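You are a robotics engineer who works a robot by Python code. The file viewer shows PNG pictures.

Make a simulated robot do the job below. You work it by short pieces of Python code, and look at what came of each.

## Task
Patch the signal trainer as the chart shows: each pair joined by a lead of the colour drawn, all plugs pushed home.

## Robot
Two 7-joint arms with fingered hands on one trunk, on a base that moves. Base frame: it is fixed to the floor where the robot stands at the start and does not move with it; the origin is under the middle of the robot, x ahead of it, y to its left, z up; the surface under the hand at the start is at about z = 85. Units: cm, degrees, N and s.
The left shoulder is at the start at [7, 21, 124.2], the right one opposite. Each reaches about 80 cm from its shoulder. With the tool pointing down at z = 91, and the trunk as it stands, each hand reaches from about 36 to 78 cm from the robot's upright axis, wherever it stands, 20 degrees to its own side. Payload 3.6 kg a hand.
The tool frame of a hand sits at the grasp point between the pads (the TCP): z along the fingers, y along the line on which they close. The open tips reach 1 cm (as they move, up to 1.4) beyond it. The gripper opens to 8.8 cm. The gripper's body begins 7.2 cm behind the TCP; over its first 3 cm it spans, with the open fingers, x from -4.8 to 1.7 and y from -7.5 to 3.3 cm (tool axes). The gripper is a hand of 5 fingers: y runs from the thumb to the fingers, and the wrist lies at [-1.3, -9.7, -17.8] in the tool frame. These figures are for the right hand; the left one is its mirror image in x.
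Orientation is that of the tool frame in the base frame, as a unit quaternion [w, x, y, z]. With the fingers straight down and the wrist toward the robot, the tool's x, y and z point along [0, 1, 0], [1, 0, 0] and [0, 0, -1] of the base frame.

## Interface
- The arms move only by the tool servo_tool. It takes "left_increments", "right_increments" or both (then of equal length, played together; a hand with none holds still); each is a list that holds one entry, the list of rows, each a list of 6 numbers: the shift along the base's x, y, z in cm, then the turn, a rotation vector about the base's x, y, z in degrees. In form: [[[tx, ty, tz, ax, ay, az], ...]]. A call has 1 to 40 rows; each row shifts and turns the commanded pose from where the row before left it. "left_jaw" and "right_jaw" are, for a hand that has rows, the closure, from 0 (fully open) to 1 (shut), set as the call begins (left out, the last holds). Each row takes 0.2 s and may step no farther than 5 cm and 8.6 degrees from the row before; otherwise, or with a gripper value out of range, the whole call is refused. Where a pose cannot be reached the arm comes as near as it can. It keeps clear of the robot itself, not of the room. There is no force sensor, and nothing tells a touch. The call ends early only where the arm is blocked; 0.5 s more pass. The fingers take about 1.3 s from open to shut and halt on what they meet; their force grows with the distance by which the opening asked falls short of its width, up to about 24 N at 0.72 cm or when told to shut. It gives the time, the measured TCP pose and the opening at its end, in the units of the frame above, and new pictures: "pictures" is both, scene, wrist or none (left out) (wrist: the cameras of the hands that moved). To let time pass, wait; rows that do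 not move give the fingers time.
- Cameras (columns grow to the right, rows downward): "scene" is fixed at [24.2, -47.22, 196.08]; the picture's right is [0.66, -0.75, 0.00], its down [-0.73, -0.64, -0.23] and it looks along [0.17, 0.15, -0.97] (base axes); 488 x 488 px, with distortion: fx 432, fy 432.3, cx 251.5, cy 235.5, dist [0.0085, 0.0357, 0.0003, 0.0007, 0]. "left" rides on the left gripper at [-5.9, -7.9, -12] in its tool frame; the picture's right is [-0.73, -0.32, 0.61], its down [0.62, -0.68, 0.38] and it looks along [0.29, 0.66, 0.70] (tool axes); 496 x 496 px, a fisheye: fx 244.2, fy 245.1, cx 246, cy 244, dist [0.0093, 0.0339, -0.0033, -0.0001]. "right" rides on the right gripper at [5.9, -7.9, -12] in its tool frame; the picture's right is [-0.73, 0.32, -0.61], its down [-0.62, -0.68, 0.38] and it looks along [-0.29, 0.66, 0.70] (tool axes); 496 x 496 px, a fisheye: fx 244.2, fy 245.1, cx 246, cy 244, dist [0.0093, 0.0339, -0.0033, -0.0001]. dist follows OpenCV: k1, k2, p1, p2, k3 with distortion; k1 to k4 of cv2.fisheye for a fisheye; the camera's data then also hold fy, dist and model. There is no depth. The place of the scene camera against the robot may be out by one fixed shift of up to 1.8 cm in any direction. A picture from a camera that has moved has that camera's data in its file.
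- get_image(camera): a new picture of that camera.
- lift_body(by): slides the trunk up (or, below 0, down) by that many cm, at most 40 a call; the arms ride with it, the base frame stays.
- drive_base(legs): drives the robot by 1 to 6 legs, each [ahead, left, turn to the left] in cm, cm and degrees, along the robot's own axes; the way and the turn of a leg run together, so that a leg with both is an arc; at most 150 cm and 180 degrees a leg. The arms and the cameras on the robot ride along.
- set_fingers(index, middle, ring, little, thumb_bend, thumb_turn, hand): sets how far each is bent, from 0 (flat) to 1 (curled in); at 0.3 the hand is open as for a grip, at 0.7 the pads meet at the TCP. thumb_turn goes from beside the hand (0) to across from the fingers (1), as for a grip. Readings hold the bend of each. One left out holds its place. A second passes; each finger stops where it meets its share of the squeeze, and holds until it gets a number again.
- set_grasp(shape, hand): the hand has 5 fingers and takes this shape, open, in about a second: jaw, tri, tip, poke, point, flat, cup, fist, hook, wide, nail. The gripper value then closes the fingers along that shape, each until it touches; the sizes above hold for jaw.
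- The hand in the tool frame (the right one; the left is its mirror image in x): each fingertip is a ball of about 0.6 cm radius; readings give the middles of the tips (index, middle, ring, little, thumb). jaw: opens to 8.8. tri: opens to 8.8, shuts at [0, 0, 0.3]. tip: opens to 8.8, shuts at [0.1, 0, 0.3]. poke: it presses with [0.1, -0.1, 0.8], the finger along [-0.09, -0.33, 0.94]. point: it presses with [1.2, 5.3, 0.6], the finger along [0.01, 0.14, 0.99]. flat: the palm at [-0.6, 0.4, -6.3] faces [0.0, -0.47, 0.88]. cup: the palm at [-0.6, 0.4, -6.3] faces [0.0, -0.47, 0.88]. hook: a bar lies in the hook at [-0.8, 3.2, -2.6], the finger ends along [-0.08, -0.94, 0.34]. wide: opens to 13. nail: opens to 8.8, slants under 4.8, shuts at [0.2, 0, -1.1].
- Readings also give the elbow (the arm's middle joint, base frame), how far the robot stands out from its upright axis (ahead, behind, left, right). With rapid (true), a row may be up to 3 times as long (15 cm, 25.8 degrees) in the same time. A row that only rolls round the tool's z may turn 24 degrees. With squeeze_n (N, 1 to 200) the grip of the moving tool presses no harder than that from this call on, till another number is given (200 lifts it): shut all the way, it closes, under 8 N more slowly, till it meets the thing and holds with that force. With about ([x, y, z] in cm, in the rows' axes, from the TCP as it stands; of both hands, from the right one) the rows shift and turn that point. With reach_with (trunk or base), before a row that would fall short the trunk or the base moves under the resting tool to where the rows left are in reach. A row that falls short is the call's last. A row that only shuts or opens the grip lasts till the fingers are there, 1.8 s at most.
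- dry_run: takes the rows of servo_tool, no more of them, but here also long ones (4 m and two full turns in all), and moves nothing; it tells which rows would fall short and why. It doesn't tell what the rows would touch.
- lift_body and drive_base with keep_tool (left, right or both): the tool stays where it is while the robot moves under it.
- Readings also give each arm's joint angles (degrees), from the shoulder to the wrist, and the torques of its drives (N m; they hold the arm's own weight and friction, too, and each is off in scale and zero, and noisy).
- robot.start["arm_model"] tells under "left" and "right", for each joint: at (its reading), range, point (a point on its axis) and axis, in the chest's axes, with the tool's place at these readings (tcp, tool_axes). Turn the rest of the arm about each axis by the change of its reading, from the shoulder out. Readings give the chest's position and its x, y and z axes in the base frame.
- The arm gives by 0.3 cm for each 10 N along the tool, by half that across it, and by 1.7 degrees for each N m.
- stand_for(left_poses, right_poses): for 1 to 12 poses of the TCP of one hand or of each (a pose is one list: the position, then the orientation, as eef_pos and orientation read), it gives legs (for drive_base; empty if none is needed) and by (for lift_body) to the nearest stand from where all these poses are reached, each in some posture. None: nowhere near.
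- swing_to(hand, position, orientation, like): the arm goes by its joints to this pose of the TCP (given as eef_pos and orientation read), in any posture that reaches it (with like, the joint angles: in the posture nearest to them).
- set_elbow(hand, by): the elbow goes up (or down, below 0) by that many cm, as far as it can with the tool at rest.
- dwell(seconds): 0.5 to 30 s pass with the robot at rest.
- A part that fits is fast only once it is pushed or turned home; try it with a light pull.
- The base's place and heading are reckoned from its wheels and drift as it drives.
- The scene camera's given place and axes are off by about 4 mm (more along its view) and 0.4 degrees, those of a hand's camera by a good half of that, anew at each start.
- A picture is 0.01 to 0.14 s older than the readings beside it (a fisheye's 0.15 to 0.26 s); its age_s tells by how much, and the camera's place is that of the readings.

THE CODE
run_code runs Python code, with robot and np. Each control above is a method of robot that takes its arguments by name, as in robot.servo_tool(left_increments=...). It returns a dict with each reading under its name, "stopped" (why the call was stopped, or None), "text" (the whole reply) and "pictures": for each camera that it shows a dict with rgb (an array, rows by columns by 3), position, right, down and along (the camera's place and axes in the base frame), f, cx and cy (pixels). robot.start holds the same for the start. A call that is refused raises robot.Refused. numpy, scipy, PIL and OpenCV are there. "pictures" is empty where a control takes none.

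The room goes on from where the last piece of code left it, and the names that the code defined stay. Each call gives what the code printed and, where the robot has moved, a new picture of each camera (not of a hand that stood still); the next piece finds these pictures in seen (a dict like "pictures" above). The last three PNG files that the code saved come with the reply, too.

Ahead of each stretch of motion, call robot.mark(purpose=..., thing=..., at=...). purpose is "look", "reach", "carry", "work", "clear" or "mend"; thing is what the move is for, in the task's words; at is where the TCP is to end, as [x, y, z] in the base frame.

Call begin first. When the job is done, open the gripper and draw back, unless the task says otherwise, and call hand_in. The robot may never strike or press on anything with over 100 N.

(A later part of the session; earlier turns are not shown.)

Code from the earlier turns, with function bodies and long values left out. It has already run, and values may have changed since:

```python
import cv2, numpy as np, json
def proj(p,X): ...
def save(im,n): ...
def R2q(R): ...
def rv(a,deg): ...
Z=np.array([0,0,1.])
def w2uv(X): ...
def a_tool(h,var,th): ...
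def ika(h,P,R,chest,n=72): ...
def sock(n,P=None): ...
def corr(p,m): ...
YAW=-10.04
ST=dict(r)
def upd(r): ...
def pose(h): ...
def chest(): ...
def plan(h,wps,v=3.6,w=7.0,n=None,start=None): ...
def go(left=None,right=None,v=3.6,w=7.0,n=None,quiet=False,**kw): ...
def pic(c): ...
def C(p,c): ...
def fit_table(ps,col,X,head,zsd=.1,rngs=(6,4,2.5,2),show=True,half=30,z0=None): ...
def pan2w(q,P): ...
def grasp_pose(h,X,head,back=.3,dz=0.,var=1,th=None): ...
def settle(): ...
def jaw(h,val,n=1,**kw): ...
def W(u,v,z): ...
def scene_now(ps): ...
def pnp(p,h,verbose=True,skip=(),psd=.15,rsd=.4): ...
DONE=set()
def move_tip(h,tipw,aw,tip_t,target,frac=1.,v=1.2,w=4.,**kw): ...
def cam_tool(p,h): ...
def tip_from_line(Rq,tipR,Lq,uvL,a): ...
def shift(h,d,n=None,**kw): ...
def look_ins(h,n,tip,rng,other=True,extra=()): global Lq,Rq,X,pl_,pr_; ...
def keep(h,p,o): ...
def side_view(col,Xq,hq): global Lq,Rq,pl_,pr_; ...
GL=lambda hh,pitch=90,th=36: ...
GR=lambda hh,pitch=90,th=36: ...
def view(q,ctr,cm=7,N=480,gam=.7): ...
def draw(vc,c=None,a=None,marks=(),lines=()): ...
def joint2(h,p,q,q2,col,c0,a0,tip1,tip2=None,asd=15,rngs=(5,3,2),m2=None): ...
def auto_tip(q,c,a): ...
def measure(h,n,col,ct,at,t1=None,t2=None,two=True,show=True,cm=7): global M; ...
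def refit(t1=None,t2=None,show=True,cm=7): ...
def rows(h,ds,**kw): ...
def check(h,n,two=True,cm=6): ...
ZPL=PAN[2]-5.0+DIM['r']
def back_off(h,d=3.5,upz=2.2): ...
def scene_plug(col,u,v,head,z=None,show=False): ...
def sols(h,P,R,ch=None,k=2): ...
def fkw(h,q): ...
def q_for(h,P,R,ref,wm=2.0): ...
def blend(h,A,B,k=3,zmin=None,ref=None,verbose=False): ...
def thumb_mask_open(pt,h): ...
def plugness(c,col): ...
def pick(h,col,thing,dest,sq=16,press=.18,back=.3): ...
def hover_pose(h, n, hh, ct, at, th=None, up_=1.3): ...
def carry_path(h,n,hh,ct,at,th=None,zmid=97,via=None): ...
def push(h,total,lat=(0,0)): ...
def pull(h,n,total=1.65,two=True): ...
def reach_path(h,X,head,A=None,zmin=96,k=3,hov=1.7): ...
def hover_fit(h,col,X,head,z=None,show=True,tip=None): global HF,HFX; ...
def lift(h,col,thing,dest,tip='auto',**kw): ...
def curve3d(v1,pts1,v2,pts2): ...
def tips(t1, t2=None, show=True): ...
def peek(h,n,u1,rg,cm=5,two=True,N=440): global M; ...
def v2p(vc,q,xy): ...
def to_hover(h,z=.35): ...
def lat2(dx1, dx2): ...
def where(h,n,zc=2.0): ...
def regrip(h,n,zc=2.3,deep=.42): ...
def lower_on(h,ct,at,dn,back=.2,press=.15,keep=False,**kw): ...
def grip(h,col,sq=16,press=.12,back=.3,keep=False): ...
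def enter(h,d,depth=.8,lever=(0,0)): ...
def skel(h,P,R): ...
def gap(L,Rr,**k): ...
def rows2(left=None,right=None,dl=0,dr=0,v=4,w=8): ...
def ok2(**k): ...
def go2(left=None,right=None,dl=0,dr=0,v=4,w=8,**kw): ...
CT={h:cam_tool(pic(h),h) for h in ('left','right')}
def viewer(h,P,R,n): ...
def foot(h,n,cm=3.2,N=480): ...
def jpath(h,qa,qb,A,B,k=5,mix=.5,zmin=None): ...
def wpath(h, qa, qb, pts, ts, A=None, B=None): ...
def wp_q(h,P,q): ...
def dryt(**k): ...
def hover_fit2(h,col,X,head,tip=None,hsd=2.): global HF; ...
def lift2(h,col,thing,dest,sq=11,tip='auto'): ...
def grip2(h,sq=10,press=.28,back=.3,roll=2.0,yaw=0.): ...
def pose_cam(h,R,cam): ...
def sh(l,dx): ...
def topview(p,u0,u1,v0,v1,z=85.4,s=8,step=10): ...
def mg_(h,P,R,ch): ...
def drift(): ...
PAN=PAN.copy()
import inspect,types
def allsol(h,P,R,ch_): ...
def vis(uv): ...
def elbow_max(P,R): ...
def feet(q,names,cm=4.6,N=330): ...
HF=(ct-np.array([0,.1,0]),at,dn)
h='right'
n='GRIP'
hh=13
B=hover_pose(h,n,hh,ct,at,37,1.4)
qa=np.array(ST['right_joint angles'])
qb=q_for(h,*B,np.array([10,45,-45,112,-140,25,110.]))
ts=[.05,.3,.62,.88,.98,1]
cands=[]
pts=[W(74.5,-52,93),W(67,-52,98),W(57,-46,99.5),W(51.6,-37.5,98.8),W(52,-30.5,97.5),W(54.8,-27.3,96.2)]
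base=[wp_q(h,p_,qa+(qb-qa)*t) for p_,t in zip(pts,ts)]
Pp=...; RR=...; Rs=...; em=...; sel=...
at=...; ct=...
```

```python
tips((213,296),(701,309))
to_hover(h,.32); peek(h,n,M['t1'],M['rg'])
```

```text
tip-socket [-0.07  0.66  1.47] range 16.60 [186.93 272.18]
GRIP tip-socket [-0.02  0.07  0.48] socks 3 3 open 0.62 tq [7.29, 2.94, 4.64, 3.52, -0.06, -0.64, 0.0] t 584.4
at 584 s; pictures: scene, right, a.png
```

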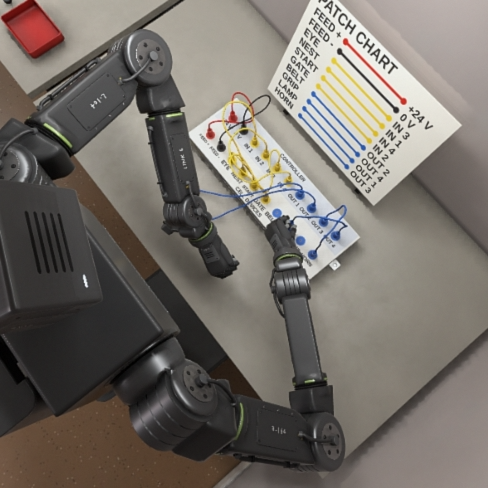

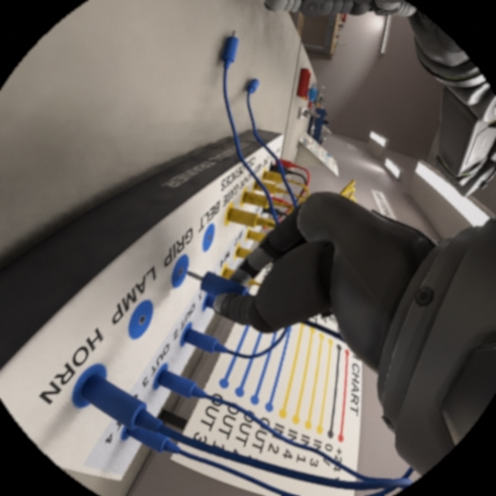

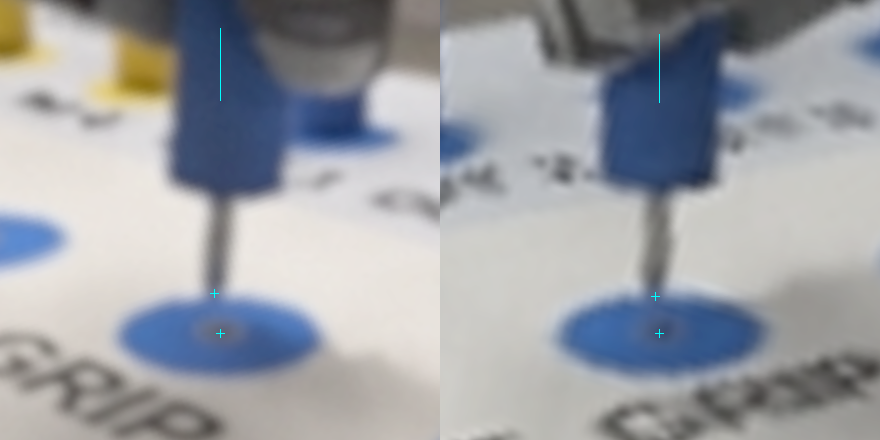

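```python
robot.mark(purpose='work',thing='blue plug into GRIP',at=[float(x) for x in sock(n)+[0,0,1.9]])
enter(h,np.r_[lat2(-5,-7),-.48],depth=.85,lever=(-.1,.15)); save(check(h,n),'a.png'); print(ST['right_fingertips'][0],ST['right_fingertips'][4])
```

```text
corr uv [-0.01 -0.09]
GRIP open 0.54 tq [5.83, 4.27, 2.42, 1.16, 0.23, 0.31, 0.09] z 92.61 t 585.9
[0.02, 0.73, 0.41] [0.12, -1.31, 0.27]
at 586 s; pictures: scene, right, a.png
```

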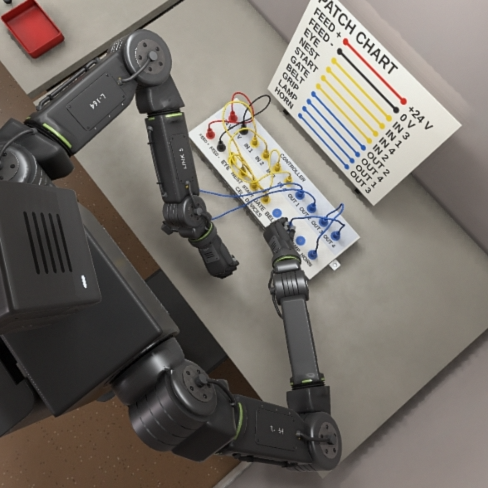

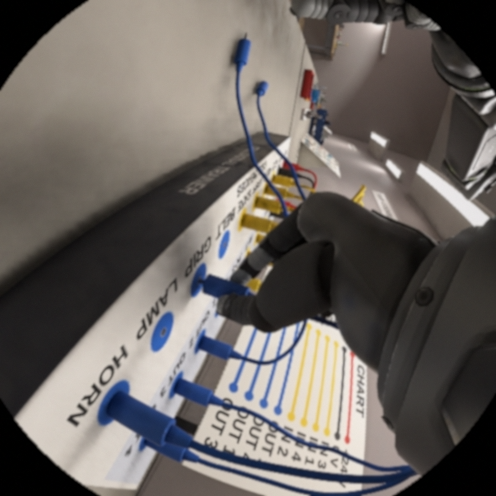

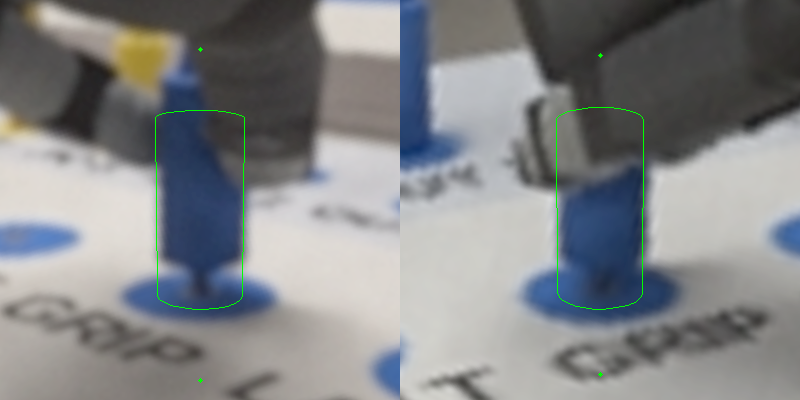

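```python
push(h,2.0,(0,.04)); save(check(h,n),'a.png'); save(foot(h,n,N=400),'b.png')
```

```text
no sockets
GRIP open 0.5 tq [3.99, 4.08, 0.34, -2.75, 0.16, 1.65, 0.08] z 91.13 t 587.2
no sockets
at 587 s; pictures: scene, right, a.png, b.png
```

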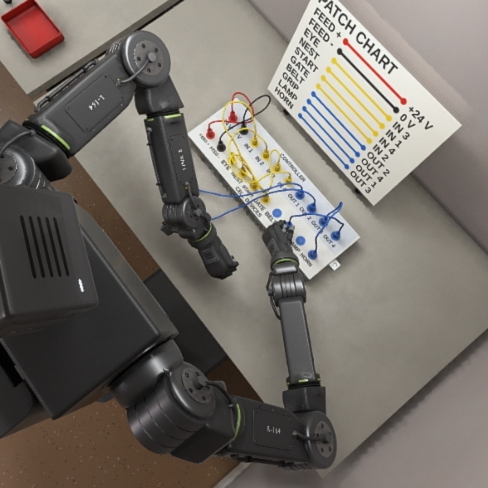

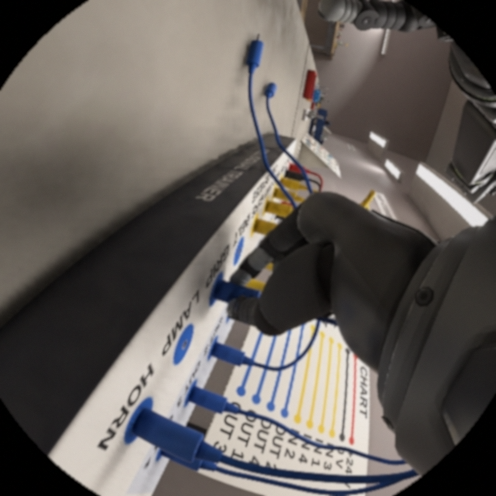

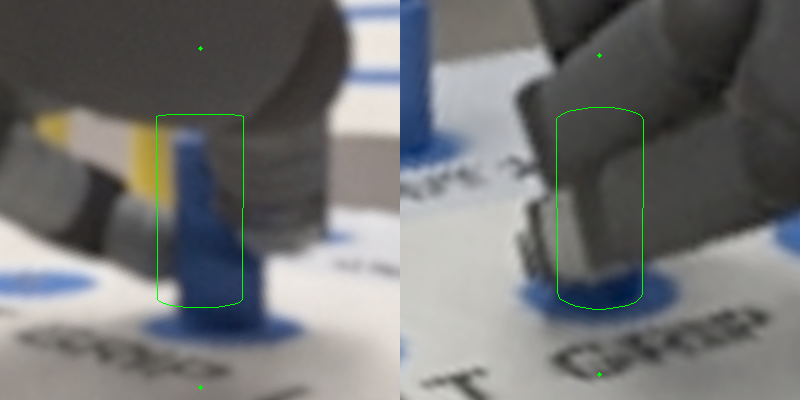

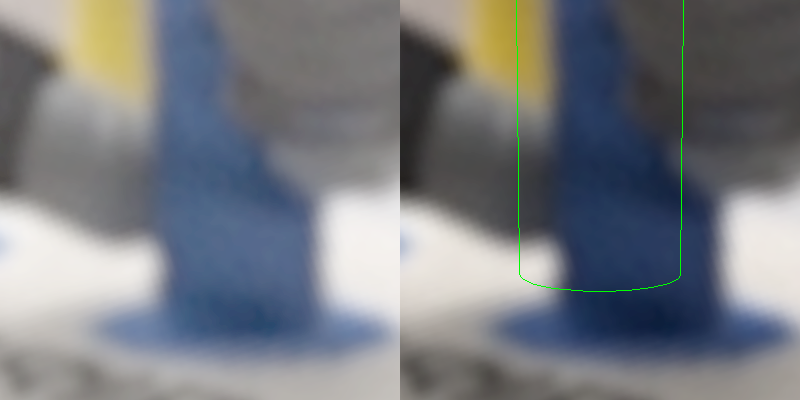

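```python
save(pull(h,n,1.65),'a.png'); save(foot(h,n,N=400),'b.png')
```

```text
GRIP open 0.32 tq [11.73, 1.7, 7.56, 5.1, -0.44, -2.12, -0.27] z 92.0 t 588.4
at 588 s; pictures: scene, right, a.png, b.png
```

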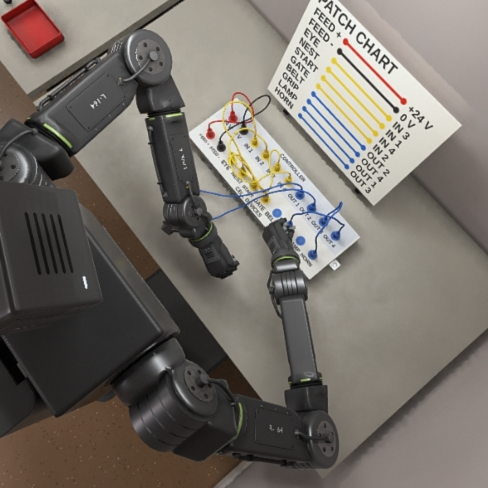

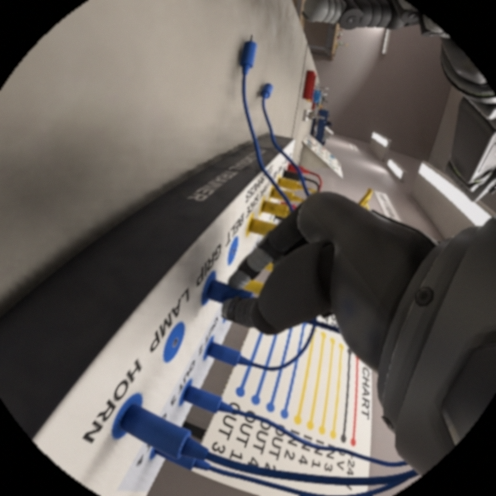

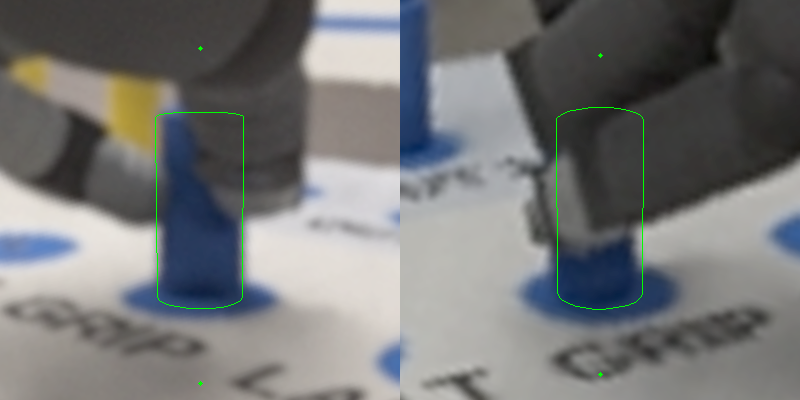

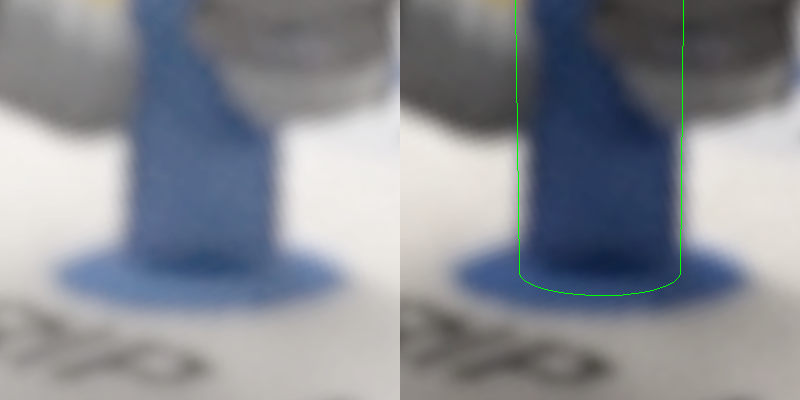

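```python
qR,ob=pnp(pic('right'),'right',psd=.4,verbose=True,skip=('GRIP',)); qL,ob=pnp(pic('left'),'left',psd=.4,verbose=True,skip=('GRIP',))
save(feet(qR,['GRIP','HORN','OUT2','GATE']),'a.png'); save(feet(qL,['GRIP','HORN','OUT2','OUT3']),'b.png')
```

```text
right pnp [ 0.02 -0.53  0.44  0.06  0.08  0.1 ] {'BELT': 0.02, 'LAMP': 0.02}
left pnp [ 0.04 -0.02 -0.05  0.    0.01 -0.01] {'BELT': 0.0, 'LAMP': 0.0}
at 588 s; pictures: a.png, b.png
```

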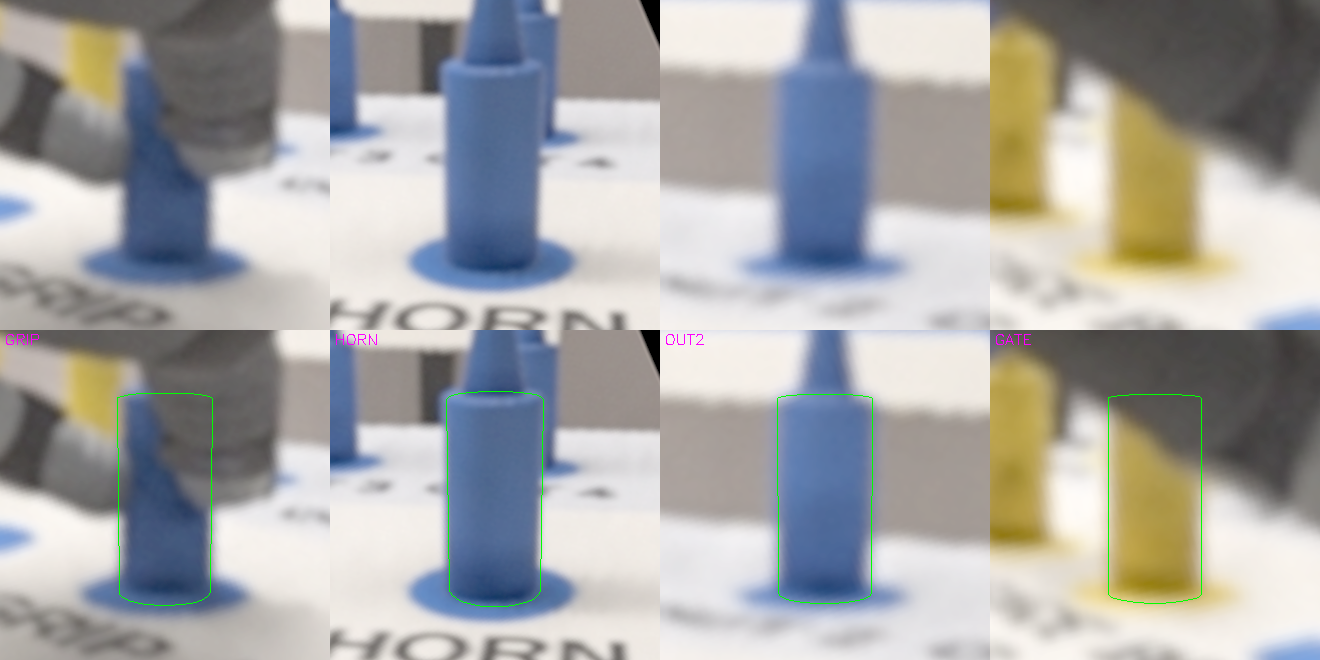

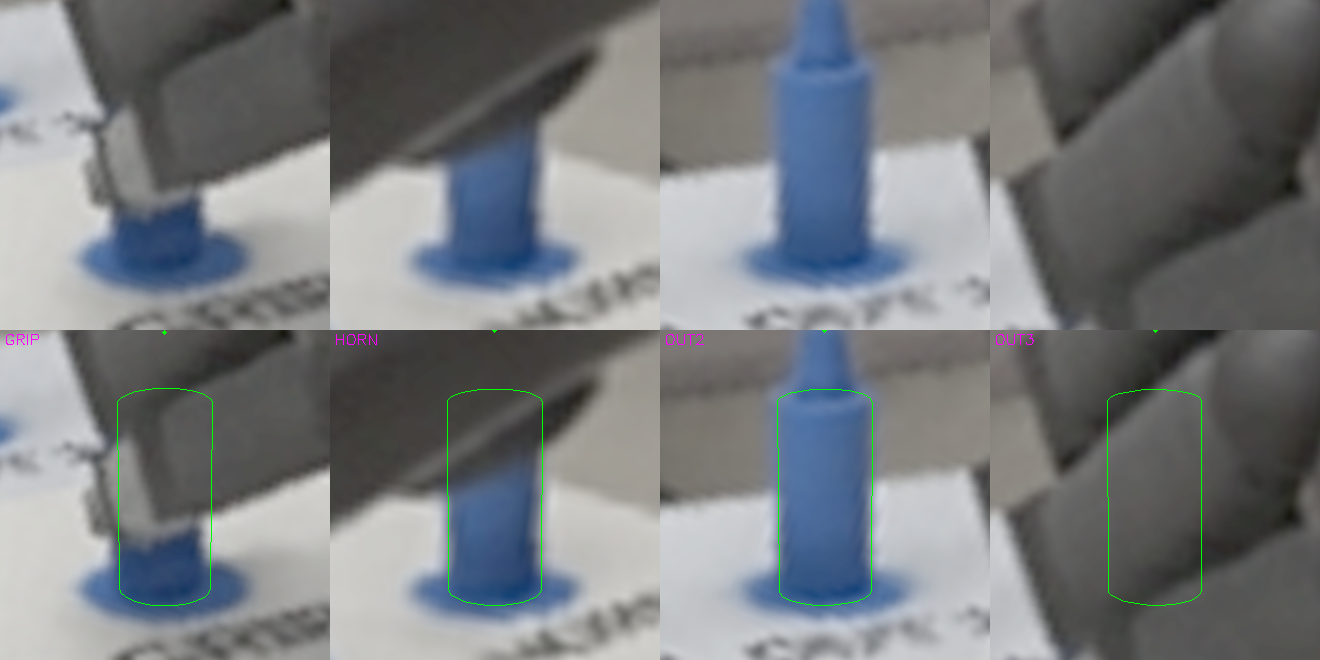

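```python
DONE.add('GRIP')
XB1,HB1=scene_plug('blue',43.5,-1.1,118); XB2,HB2=scene_plug('blue',40.1,-11.2,157)
def armpts(hd_,P,R,ref):
    s=skel(hd_,P,R); o=ika(hd_,P,R,chest(),36); o=o[(o[:,7]>0)&(o[:,1]<95)&(o[:,11]>98)]; e=o[np.argmin(np.linalg.norm(o[:,:4]-ref[:4],axis=1)),9:12]
    return np.vstack([s,s[4]+np.linspace(.2,1,5)[:,None]*(e-s[4])])
PG1=grasp_pose('right',XB1,HB1,th=35); PG2=grasp_pose('right',XB2,HB2,th=35)
ctn=np.array([.4,-.4,.5]); atn=a_tool('right',1,36)
HL=hover_pose('right','LAMP',8,ctn,atn,36,1.2); HBt=hover_pose('right','BELT',18,ctn,atn,36,1.2)
ref=np.array([40,20,-90,95.])
RS=np.vstack([armpts('right',P+dz*Z,R,ref) for (P,R),dz in ((PG1,0),(PG1,10),(PG2,0),(PG2,10),(HL,0),(HBt,0))])
q0=np.array(ST['left_joint angles']); res=[]; rng=np.random.default_rng(2); pt=CT['left']
for i in range(60000):
    cam=W(rng.uniform(20,60),rng.uniform(-25,15),rng.uniform(98,116)); ds=[w2uv(sock(s_)-cam) for s_ in ('LAMP','BELT')]
    D=np.linalg.norm(ds[0]); az=np.degrees(np.arctan2(ds[1][1],ds[1][0])); el=np.degrees(np.arcsin(-ds[1][2]/np.linalg.norm(ds[1])))
    if D>46 or az>-8 or az<-60 or el>36 or np.linalg.norm(RS-cam,axis=1).min()<11: continue
    hh,pi_,th=rng.uniform(-70,70),rng.uniform(-10,130),rng.uniform(-20,50)
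    P,R=pose_cam('left',GL(hh,pi_,th or 1),cam); s=skel('left',P,R)
    gp=np.linalg.norm(s[:,None]-RS[None],axis=-1).min()
    if gp<11 or s[:,2].min()<90: continue
    su=np.array([w2uv(x) for x in s])
    if np.any((su[:,0]>50)&(su[:,2]<112)): continue
    okv=True
    for s_ in ('LAMP','BELT'):
        for dz in (0,3):
            x=R.T@(sock(s_)+dz*Z-P)
            if (x-pt['position'])@pt['along']<=0 or not vis(np.clip(proj(pt,x[None])[0],0,495)): okv=False
    if okv: res.append((D,az,el,gp,cam,hh,pi_,th))
print(len(res)); out=[]; res.sort(key=lambda x:x[0])
for D,az,el,gp,cam,hh,pi_,th in res[:200]:
    P,R=pose_cam('left',GL(hh,pi_,th),cam); q=q_for('left',P,R,q0)
    if q is None: continue
    mgn=min(144-q[3],81-abs(q[5]),q[1]+23,147-abs(q[2]))
    out.append((np.linalg.norm(q-q0)/15+D-min(mgn,12)*.5,D,az,el,gp,w2uv(cam),hh,pi_,th,np.round(q),mgn,w2uv(P)))
out.sort(key=lambda x:x[0])
for o in out[:8]: print(np.round(o[:5],1),o[5],np.round(o[6:9]),o[9],round(o[10]),o[11])
```

```text
plug uvz [43.5  -1.1  85.76] head(table) 118.0 n 0 rms 0.0 sd [ 2.    2.    0.02 20.  ]
plug uvz [ 40.1  -11.2   85.76] head(table) 157.0 n 0 rms 0.0 sd [ 2.    2.    0.02 20.  ]
6
[ 45.7  42.9 -17.8  20.5  11. ] [ 20.94 -11.3  103.87] [58. -4. 42.] [  48.   51. -130.  132.  -46.  -31.  136.] 12 [ 25.1  -19.38  91.1 ]
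[ 47.   44.2 -30.4  13.5  11.1] [23.45 -3.42 99.2 ] [-30.  24. -16.] [  70.   46. -145.  142.  -34.  -38.   22.] 2 [ 30.3  -16.35  93.57]
at 588 s; pictures: none, as the robot has not moved
```

```python
XB1,HB1=W(43.53,-1.13,ZPL),117.9+YAW; XB2,HB2=W(40.1,-11.16,ZPL),156.6+YAW
RS2=np.vstack([armpts('right',P+dz*Z,R,ref) for (P,R),dz in ((PG2,0),(PG2,10),(HL,0),(HBt,0))])
res=[]
for i in range(60000):
    cam=W(rng.uniform(24,48),rng.uniform(-15,8),rng.uniform(97,114)); ds=[w2uv(sock(s_)-cam) for s_ in ('LAMP','BELT')]
    D=np.linalg.norm(ds[0]); az=np.degrees(np.arctan2(ds[1][1],ds[1][0])); el=np.degrees(np.arcsin(-ds[1][2]/np.linalg.norm(ds[1])))
    if D>40 or az>-15 or az<-52 or el>36 or np.linalg.norm(RS2-cam,axis=1).min()<10.5: continue
    hh,pi_,th=rng.uniform(-50,70),rng.uniform(0,130),rng.uniform(0,50)
    P,R=pose_cam('left',GL(hh,pi_,th or 1),cam); s=skel('left',P,R)
    gp=np.linalg.norm(s[:,None]-RS2[None],axis=-1).min()
    if gp<10.5 or s[:,2].min()<91: continue
    su=np.array([w2uv(x) for x in s])
    if np.any((su[:,0]>50)&(su[:,2]<112)): continue
    okv=True
    for s_ in ('LAMP','BELT'):
        for dz in (0,3):
            x=R.T@(sock(s_)+dz*Z-P)
            if (x-pt['position'])@pt['along']<=0 or not vis(np.clip(proj(pt,x[None])[0],0,495)): okv=False
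    if okv: res.append((D,az,el,gp,cam,hh,pi_,th))
print(len(res)); out=[]; res.sort(key=lambda x:x[0])
for D,az,el,gp,cam,hh,pi_,th in res[:200]:
    P,R=pose_cam('left',GL(hh,pi_,th),cam); q=q_for('left',P,R,q0)
    if q is None: continue
    mgn=min(144-q[3],81-abs(q[5]),q[1]+23,147-abs(q[2]))
    out.append((np.linalg.norm(q-q0)/15+D-min(mgn,12)*.5,D,az,el,gp,w2uv(cam),hh,pi_,th,np.round(q),mgn,w2uv(P)))
out.sort(key=lambda x:x[0])
for o in out[:8]: print(np.round(o[:5],1),o[5],np.round(o[6:9]),o[9],round(o[10]),o[11])
qR,_=pnp(pic('right'),'right',psd=.4,verbose=False); fit_table([qR],'blue',XB2,HB2,zsd=.03,show=False); qL,_=pnp(pic('left'),'left',psd=.4,verbose=False)
save(view(qR,W(45,-10,90),26,600)['rgb'],'a.png')
```

```text
18
[ 40.3  39.5 -46.8  34.4  10.6] [ 37.25  -2.51 108.9 ] [67. 31. 36.] [  85.   73. -128.  136.   16.  -40.   75.] 8 [46.37 -1.14 96.22]
[ 40.9  39.5 -39.4  24.2  10.6] [ 32.52  -3.2  103.79] [59. 11.  6.] [  77.   68. -133.  137.   -4.  -50.   78.] 7 [42.94 -1.07 92.28]
[ 41.4  39.1 -40.6  28.8  10.6] [ 34.07  -3.71 106.02] [62. 24. 19.] [  86.   67. -138.  139.    2.  -50.   81.] 5 [44.27 -1.29 94.37]
[ 44.   38.2 -48.5  26.1  10.7] [ 37.41  -1.46 103.87] [  7. 128.  33.] [  79.   57. -141.  143.  -69.  -76.   26.] 1 [ 49.88  -7.9  110.86]
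[ 45.1  39.6 -44.   23.1  11.1] [ 34.22  -1.45 103.04] [ 34. 103.  41.] [  62.   65. -118.  144.  -33.  -79.   32.] 0 [ 49.84  -0.25 102.62]
plug uvz [ 40.09 -10.58  85.75] head(table) 161.4 n 33 rms 0.27 sd [0.02 0.1  0.03 2.29]
at 588 s; pictures: a.png
```

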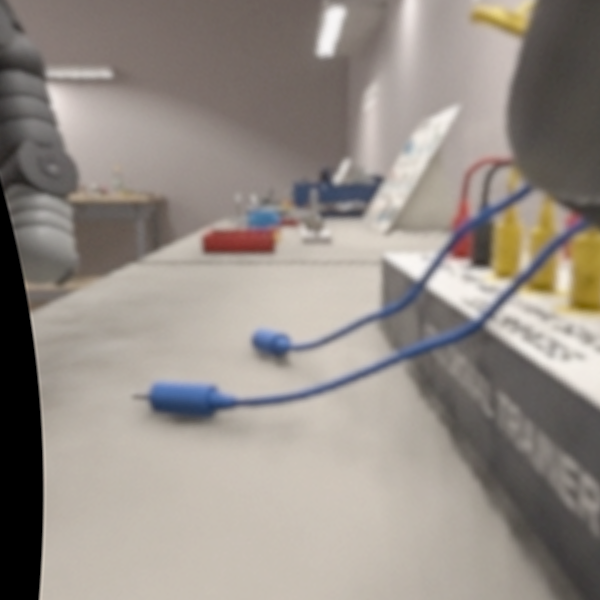

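```python
VL2=pose_cam('left',GL(57,13,8),W(32.8,-3.5,103.3))
for s_ in ('LAMP','BELT'): viewer('left',*VL2,s_)
AS=(VL2[0]+W(0,13,2.5),VL2[1]); ql=np.array(ST['left_joint angles']); qs=q_for('left',*AS,ql); print(ql,qs,[w2uv(x) for x in skel('left',*AS)])
LL=[wp_q('left',W(40.5,-12,94),ql+(qs-ql)*.4),wp_q('left',W(42,1,94.5),ql+(qs-ql)*.75),AS]
h='right'; Pg,Rg=grasp_pose(h,XB1,HB1,back=.3,th=35)
A=back_off(h,3.5,2.3); qa=np.array(ST['right_joint angles']); qb=np.array([34,9,-88,89,13,-37,79.])
pts=[W(47,-22,96.5),W(44,-12,96),W(43.3,-3.5,92.5)]; ts=[.3,.65,.95]
RR=[A]+[wp_q(h,p_,qa+(qb-qa)*t) for p_,t in zip(pts,ts)]+[(Pg+2*Z,Rg)]
for p_,R_ in RR:
    s=skel(h,p_,R_); print(w2uv(p_),'z',w2uv(R_[:,2]),'y',w2uv(R_[:,1]),'wrist',w2uv(s[4]),'cam',w2uv(s[5]))
ok2(left=LL,right=RR,dr=2,v=4,w=8)
```

```text
left px [276.  48.] dist 39 az -51 el 20 cam [ 32.8  -3.5 103.3] [[-28, 13, 2, 135, 24, -71, -27, 9], [-27, 22, -2, 135, -156, 68, 163, 8]]
left px [251.  92.] dist 33 az -39 el 24 cam [ 32.8  -3.5 103.3] [[-28, 13, 2, 135, 24, -71, -27, 9], [-27, 22, -2, 135, -156, 68, 163, 8]]
[  82.1   21.3 -131.8  127.2    9.1  -29.7   26.3] [  53.39   94.63 -101.26  129.43   22.5   -20.74   40.17] [array([43.21, 11.14, 94.19]), array([45.73, 11.35, 99.35]), array([ 41.87,  12.75, 104.29]), array([ 38.22,  14.47, 108.25]), array([ 34.93,  16.2 , 112.04]), array([ 32.81,   9.63, 105.63])]
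[ 52.22 -28.01  94.3 ] z [ 0.77  0.18 -0.61] y [-0.23  0.97 -0.  ] wrist [ 41.38 -40.43 106.17] cam [ 41.21 -38.65  96.93]
[ 47.  -22.   96.5] z [ 0.49  0.51 -0.71] y [-0.06  0.83  0.56] wrist [ 39.98 -39.42 104.24] cam [ 36.46 -33.31  97.99]
[ 44. -12.  96.] z [ 0.15  0.7  -0.7 ] y [0.59 0.5  0.63] wrist [ 36.58 -29.94 101.97] cam [ 32.83 -21.32 101.44]
[43.3 -3.5 92.5] z [-0.2   0.61 -0.77] y [0.84 0.5  0.18] wrist [ 39.24 -19.97 103.68] cam [ 36.03 -11.11 103.92]
[43.74 -1.53 87.98] z [-0.27  0.51 -0.82] y [0.88 0.47 0.  ] wrist [ 40.45 -16.03 101.82] cam [ 37.72  -7.04 101.19]
rows 22 gap [13, 12, 12, 12, 10, 11, 12, 14, 16, 18, 20, 22, 25, 26, 26, 24, 22, 20, 18, 16, 14, 14, 14]
right hand would fall short: row 20, 21, 22 (row 20: the arm would meet the robot's body; short by 2.6 cm and 8.0 degrees; the last pose is in reach with the trunk moved by -40.0 cm; with reach_with the robot looks for a place from which the rows are in reach)
at 588 s; pictures: scene
```

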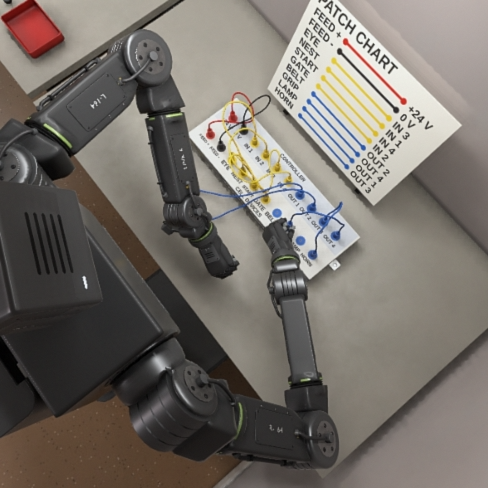

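```python
print(dryt(left=LL,right=RR,dr=12,v=4,w=8))
print(dryt(right=RR,v=4,w=8))
AS2=(AS[0]+W(0,12,0),AS[1]); print(dryt(left=LL[:-1]+[AS2],right=RR,dr=8,v=4,w=8))
print(robot.stand_for(right_poses=[[float(x) for x in np.r_[Pg,R2q(Rg)]]])['text'])
print(w2uv(np.array(ST['left_elbow'])))
```

```text
right hand would fall short: row 30, 31, 32 (row 30: the arm would meet the robot's body; short by 2.4 cm and 
right hand would fall short: row 11, 12, 13, 14, 15, 16, 17, 18, 19, 20 (row 11: the arm would meet the other 
right hand would fall short: row 26, 27, 28 (row 26: the arm would meet the robot's body; short by 2.5 cm and 
legs: [[-7.5, 7.5, 0.0]]
by: 0.0
[ 46.24   8.77 126.07]
at 588 s; pictures: scene
```

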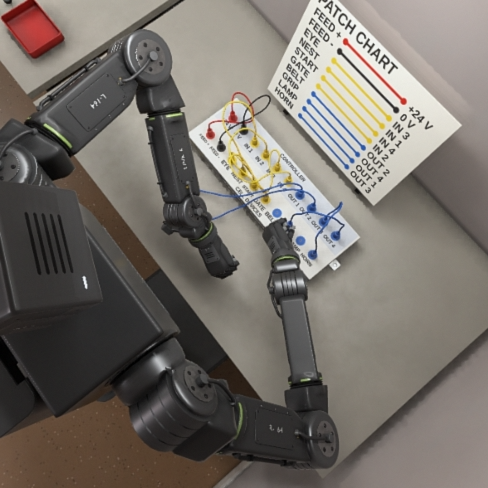

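```python
for th in (30,36,42):
    for hd_ in (118,126):
        Pg,Rg=grasp_pose(h,XB1,hd_+YAW,back=.3,th=th)
        for ref_ in (np.array([34,9,-88,89,13,-37,79.]),np.array([60,10,-120,89,50,-40,80.])):
            qb=q_for(h,Pg+2*Z,Rg,ref_,wm=0)
            RR=[A]+[wp_q(h,p_,qa+(qb-qa)*t) for p_,t in zip(pts,ts)]+[(Pg+2*Z,Rg),(Pg-.4*Z,Rg)]
            print(th,hd_,np.round(qb),dryt(left=LL,right=RR,dr=2,v=4,w=8))
```

```text
30 118 [ 36.   8. -88.  92.  12. -46.  78.] right hand would fall short: row 19, 20, 21 (row 19: the arm would meet the robot's body; short by 2.3 cm and 
30 118 [  54.    5. -108.   92.   10.  -42.  105.] right hand would fall short: row 19, 20, 21 (row 19: the arm would meet the robot's body; short by 2.2 cm and 
30 126 [ 40.   8. -90.  90.  23. -40.  68.] right hand would fall short: row 19, 20, 21 (row 19: the arm would meet the robot's body; short by 1.2 cm and 
30 126 [  54.    6. -106.   90.   19.  -35.   90.] right hand would fall short: row 19, 20, 21 (row 19: the arm would meet the robot's body; short by 1.1 cm and 
36 118 [ 35.  10. -87.  92.  14. -38.  78.] right hand would fall short: row 20, 21, 22 (row 20: the arm would meet the robot's body; short by 2.2 cm and 
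36 118 [  53.    7. -108.   92.    7.  -35.  109.] right hand would fall short: row 19, 20, 21 (row 19: the arm would meet the robot's body; short by 1.5 cm and 
36 126 [ 39.  10. -89.  89.  28. -33.  65.] right hand would fall short: row 19, 20, 21 (row 19: the arm would meet the robot's body; short by 0.6 cm and 
36 126 [  53.    8. -105.   89.   20.  -28.   91.] right hand would fall short: row 19, 20, 21 (row 19: the arm would meet the robot's body; short by 0.5 cm and 
42 118 [ 34.  11. -86.  90.  18. -31.  78.] right hand would fall short: row 20, 21, 22 (row 20: the arm would meet the robot's body; short by 1.4 cm and 
42 118 [  48.   10. -103.   90.    6.  -28.  106.] right hand would fall short: row 20, 21, 22 (row 20: the arm would meet the robot's body; short by 1.3 cm and 
42 126 [ 38.  11. -88.  87.  36. -27.  60.] right hand would fall short: row 20, 21 (row 20: the arm would meet the robot's body; short by 3.2 cm and 8.0 
42 126 [  51.    9. -105.   87.   21.  -20.   91.] OK 22
at 588 s; pictures: scene
```

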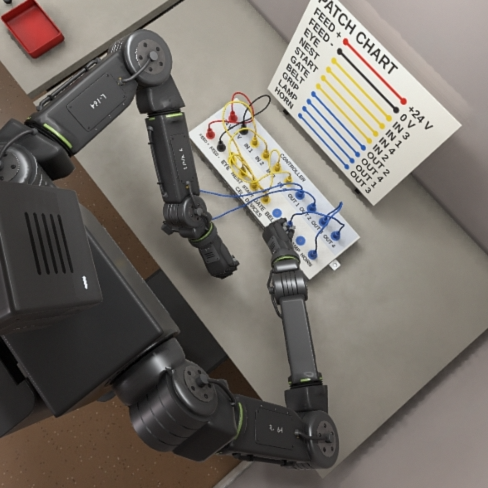

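```python
A=back_off('right',5,3)
robot.mark(purpose='clear',thing='blue plug in GRIP',at=[float(x) for x in A[0]])
jaw('right',.69); go(right=[A],v=2.5)
Pg,Rg=grasp_pose('right',XB1,HB1,back=.3,th=35)
robot.mark(purpose='reach',thing='blue lead plug for LAMP',at=[float(x) for x in Pg])
r=upd(robot.drive_base(legs=[[-3,6,0]])); print(r['stopped'],ST['robot x, y, heading'],w2uv(np.array(ST['chest position']))); settle()
for k in ('left','right'):
    q,ob=pnp(pic(k),k,psd=.5,verbose=True); print(w2uv(pose(k)[0]))
    if k=='right': save(feet(q,['GRIP','HORN','OUT2','GATE']),'a.png')
    else: save(feet(q,['GRIP','HORN','OUT2','OUT3']),'b.png')
```

```text
right open 2.89 tips [-0.04, 1.97, 0.25] [0.03, -2.08, 0.19] bend [0.57, 0.93, 0.96, 0.97, 0.56, 1.0] None
right rows 4 err [ 0.02 -0.36  0.11] 0.16 open 2.88 q [11.4, 51.5, -54.2, 124.4, -148.8, 25.0, 121.8]
None [4.74, -16.77, -9.9] [  8.02 -15.85 131.36]
left pnp [ 0.26 -0.17 -0.52  0.04 -0.06 -0.03] {'BELT': 0.05, 'LAMP': 0.06}
[ 35.5  -19.87  93.44]
right pnp [ 0.29 -0.69  0.59  0.18  0.15  0.06] {'BELT': 0.01, 'LAMP': 0.01}
[ 47.9  -22.79  94.88]
at 593 s; pictures: scene, right, left, b.png, a.png
```

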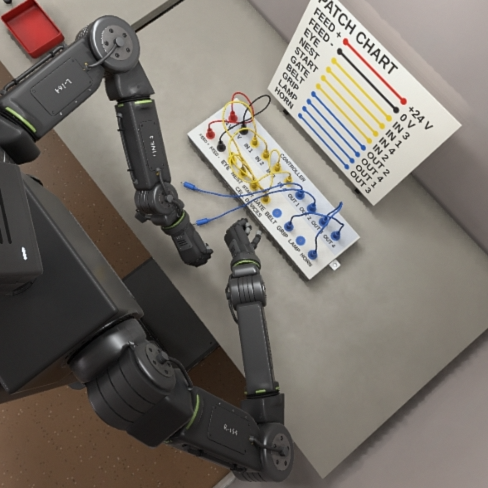

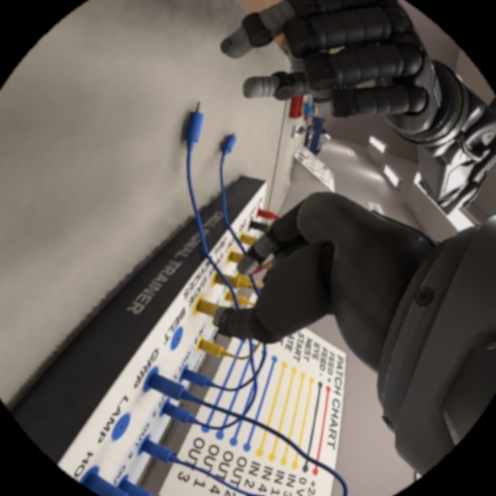

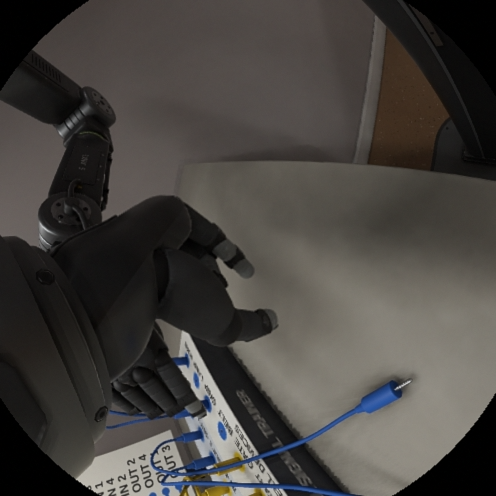

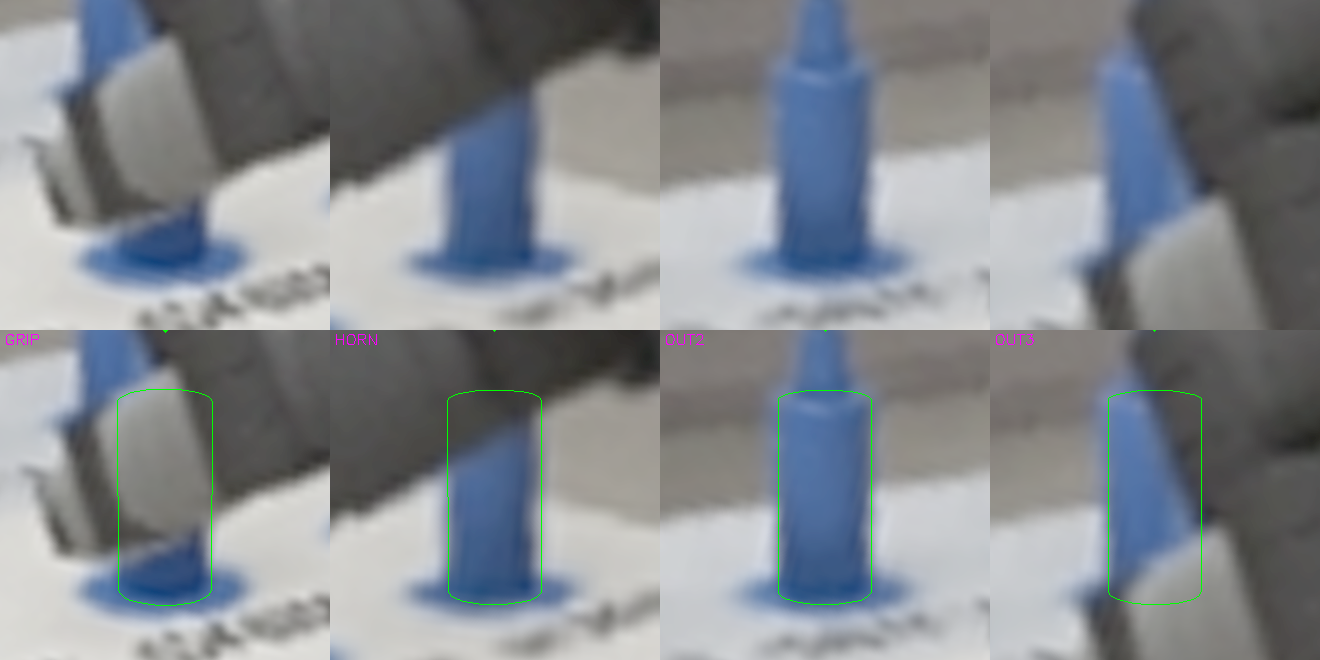

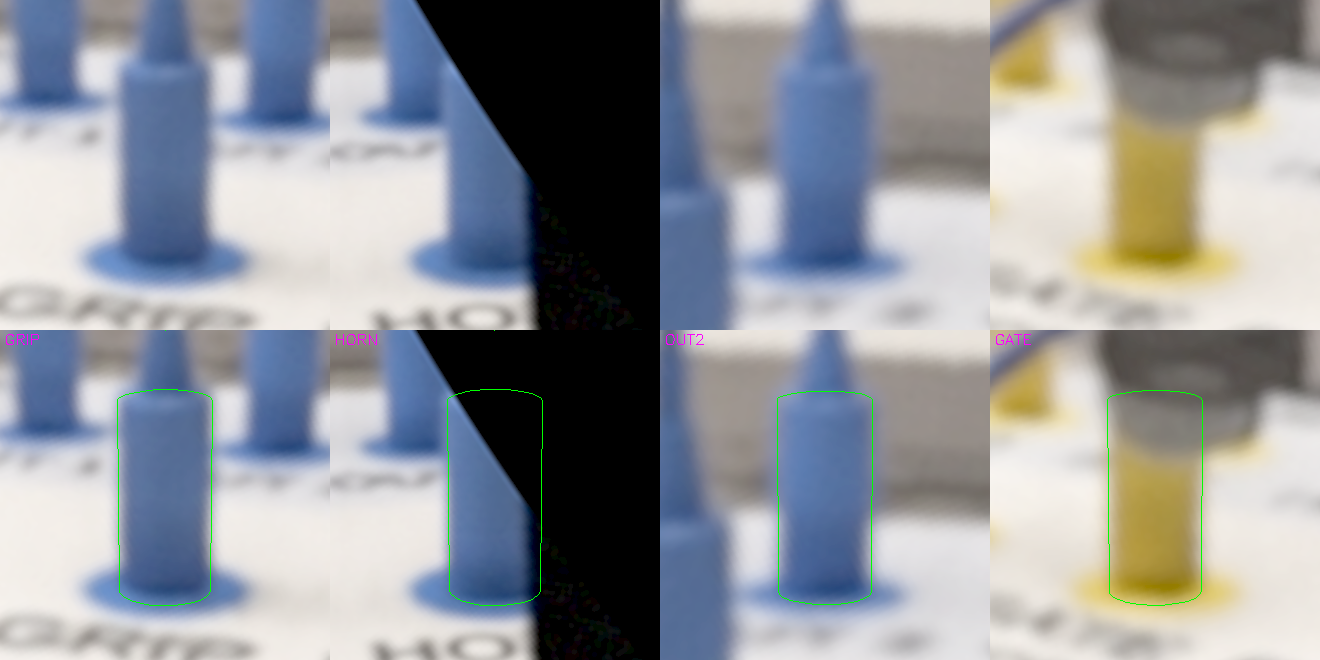

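```python
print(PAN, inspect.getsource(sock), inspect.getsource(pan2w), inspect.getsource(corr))
for k in ('left','right'):
    p=pic(k); q,ob=pnp(p,k,psd=.5,verbose=False); print(k,w2uv(q['position']-C(p,k)['position']))
# before the step
print('before: left',w2uv(qL['position']), 'right', w2uv(qR['position']))
```

```text
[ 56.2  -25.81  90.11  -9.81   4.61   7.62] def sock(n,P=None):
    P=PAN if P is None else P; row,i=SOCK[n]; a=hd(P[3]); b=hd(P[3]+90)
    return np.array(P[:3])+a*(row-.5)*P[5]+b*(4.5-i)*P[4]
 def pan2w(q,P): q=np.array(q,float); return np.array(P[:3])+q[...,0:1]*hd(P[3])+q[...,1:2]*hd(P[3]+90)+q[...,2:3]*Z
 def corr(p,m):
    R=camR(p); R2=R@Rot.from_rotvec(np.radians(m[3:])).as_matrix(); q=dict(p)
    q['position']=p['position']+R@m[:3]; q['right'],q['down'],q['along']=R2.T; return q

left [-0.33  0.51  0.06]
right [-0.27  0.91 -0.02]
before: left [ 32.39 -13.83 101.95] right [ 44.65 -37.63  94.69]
at 593 s; pictures: none, as the robot has not moved
```

```python
PAN=np.array(PAN,float); PAN[:2]+=W(.3,-.65,0)[:2]
XB1,HB1=scene_plug('blue',43.8,-1.8,118); XB2,HB2=scene_plug('blue',40.4,-11.8,157)
VL2=pose_cam('left',GL(57,13,8),W(33,-4,103.3))
for s_ in ('LAMP','BELT'): viewer('left',*VL2,s_)
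AS=(VL2[0]+W(0,13,2.5),VL2[1]); ql=np.array(ST['left_joint angles']); qs=q_for('left',*AS,ql); print(ql,qs)
LL=[wp_q('left',W(38.5,-8,94),ql+(qs-ql)*.4),wp_q('left',W(41.5,3,94.5),ql+(qs-ql)*.78),AS]
h='right'; Pg,Rg=grasp_pose(h,XB1,HB1+2,back=.3,th=35)
qa=np.array(ST['right_joint angles']); qb=q_for(h,Pg+2*Z,Rg,np.array([40,12,-92,89,16,-35,79.]),wm=0); print(qa,qb)
pts=[W(45,-13,96),W(43.5,-4.5,92.5)]; ts=[.5,.92]
RR=[wp_q(h,p_,qa+(qb-qa)*t) for p_,t in zip(pts,ts)]+[(Pg+2*Z,Rg)]
for p_,R_ in RR:
    s=skel(h,p_,R_); print(w2uv(p_),'z',w2uv(R_[:,2]),'y',w2uv(R_[:,1]),'wrist',w2uv(s[4]),'cam',w2uv(s[5]))
ok2(left=LL,right=RR+[(Pg-.4*Z,Rg)],dr=2,v=4,w=8)
```

```text
plug uvz [43.82 -1.79 85.76] head(table) 117.6 n 34 rms 0.16 sd [0.02 0.04 0.02 1.9 ]
plug uvz [ 40.42 -11.82  85.76] head(table) 156.9 n 34 rms 0.11 sd [0.03 0.03 0.02 1.76]
left px [276.  48.] dist 39 az -51 el 20 cam [ 33.   -4.  103.3] [[-7, 36, -30, 131, 14, -67, 12, 13], [-7, 36, -30, 131, -166, 67, -168, -2]]
left px [251.  92.] dist 33 az -39 el 24 cam [ 33.   -4.  103.3] [[-7, 36, -30, 131, 14, -67, 12, 13], [-7, 36, -30, 131, -166, 67, -168, -2]]
[  82.2   21.3 -131.8  127.2    9.2  -29.7   26.3] [  88.7    80.35 -134.9   131.46   14.22  -32.31   57.3 ]
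[  11.4   51.5  -54.3  124.3 -148.9   24.9  121.8] [ 43.04  20.13 -91.37  96.06  22.93 -32.32  76.45]
[ 45. -13.  96.] z [ 0.31  0.61 -0.73] y [0.31 0.66 0.68] wrist [ 37.67 -30.83 102.39] cam [ 33.54 -22.95  99.31]
[43.5 -4.5 92.5] z [-0.17  0.59 -0.79] y [0.83 0.51 0.2 ] wrist [ 39.16 -20.82 103.79] cam [ 35.88 -11.99 103.77]
[44.05 -2.18 87.98] z [-0.28  0.5  -0.82] y [0.87 0.49 0.  ] wrist [ 41.19 -16.78 101.81] cam [ 38.19  -7.87 101.19]
rows 21 gap [9, 9, 9, 9, 10, 12, 13, 15, 16, 18, 19, 21, 22, 22, 20, 19, 18, 16, 15, 14, 15, 15]
every row is in reach
at 593 s; pictures: scene
```

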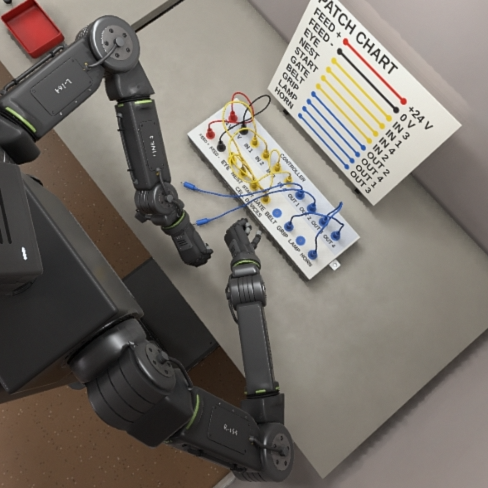

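```python
robot.mark(purpose='reach',thing='blue lead plug for LAMP',at=[float(x) for x in Pg])
go2(left=LL,right=RR,dr=3,v=4,w=8)
hover_fit(h,'blue',XB1,HB1)
```

```text
left rows 21 err [-0.28  0.1  -0.  ] 0.35 open 2.35 q [73.3, 82.1, -119.1, 132.3, 15.1, -33.7, 53.8]
right rows 21 err [0.1  0.07 0.1 ] 0.25 open 2.89 q [59.3, 16.9, -111.8, 96.3, 8.2, -27.7, 109.4]
plug [43.89 -2.45 85.77] head 127.6 tool [-1.3  -0.47  1.77] n 11 rms 0.61 tip [194.94 297.37]
at 599 s; pictures: scene, right, left, a.png
```

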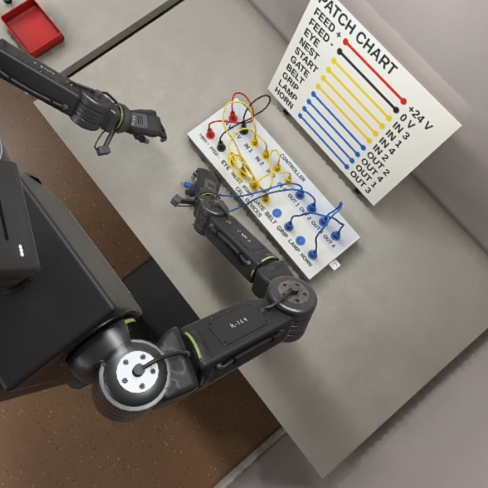

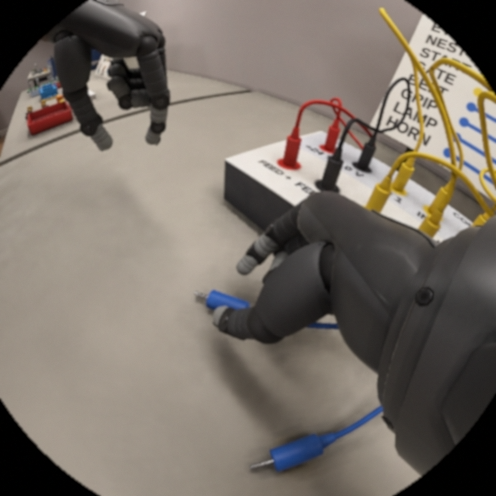

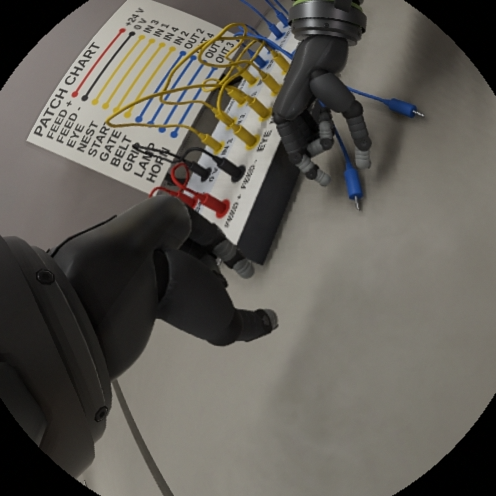

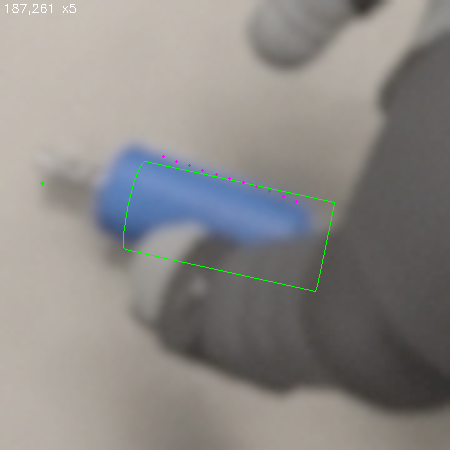

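```python
hover_fit(h,'blue',XB1,117.6+YAW,tip=(193.4,291.6))
fit_table([C(pic('left'),'left')],'blue',XB1,HB1,zsd=.03,show=False)
```

```text
plug [43.77 -2.07 85.61] head 119.7 tool [-1.07 -0.39  2.13] n 21 rms 0.3 tip [193.4 291.6]
plug uvz [43.61 -1.74 85.77] head(table) 117.8 n 34 rms 0.27 sd [0.02 0.02 0.03 0.76]
at 599 s; pictures: a.png
```

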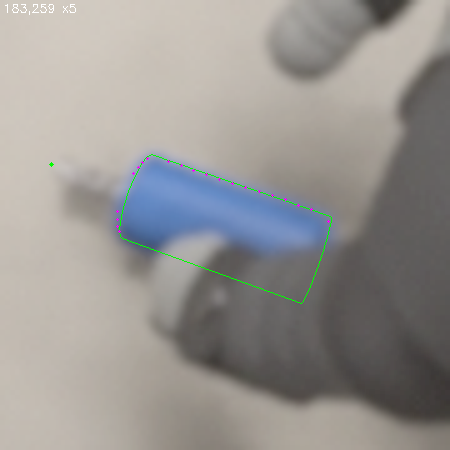

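```python
ct,at,dn=HF; HF=(ct-np.array([0,.15,0]),at,dn)
im=grip2('right',press=.14,back=.3,roll=1); save(im,'b.png')
```

```text
right rows 5 err [-0.06  0.11  0.2 ] 0.29 open 2.9 q [55.0, 17.2, -110.5, 93.5, 4.2, -26.1, 108.8]
dtq [-1.15 -1.07 -1.97 -0.19  0.15 -0.34 -0.14] z 86.0 y dip 0.020374795006403396
right open 0.43 tips [0.11, 0.59, 0.36] [0.21, -1.46, 0.26] bend [0.68, 0.95, 0.97, 0.98, 0.64, 1.0] None
open 0.43 dtq [-1.22  0.57 -1.06 -0.71 -0.04 -0.53 -0.13]
at 602 s; pictures: scene, right, b.png
```

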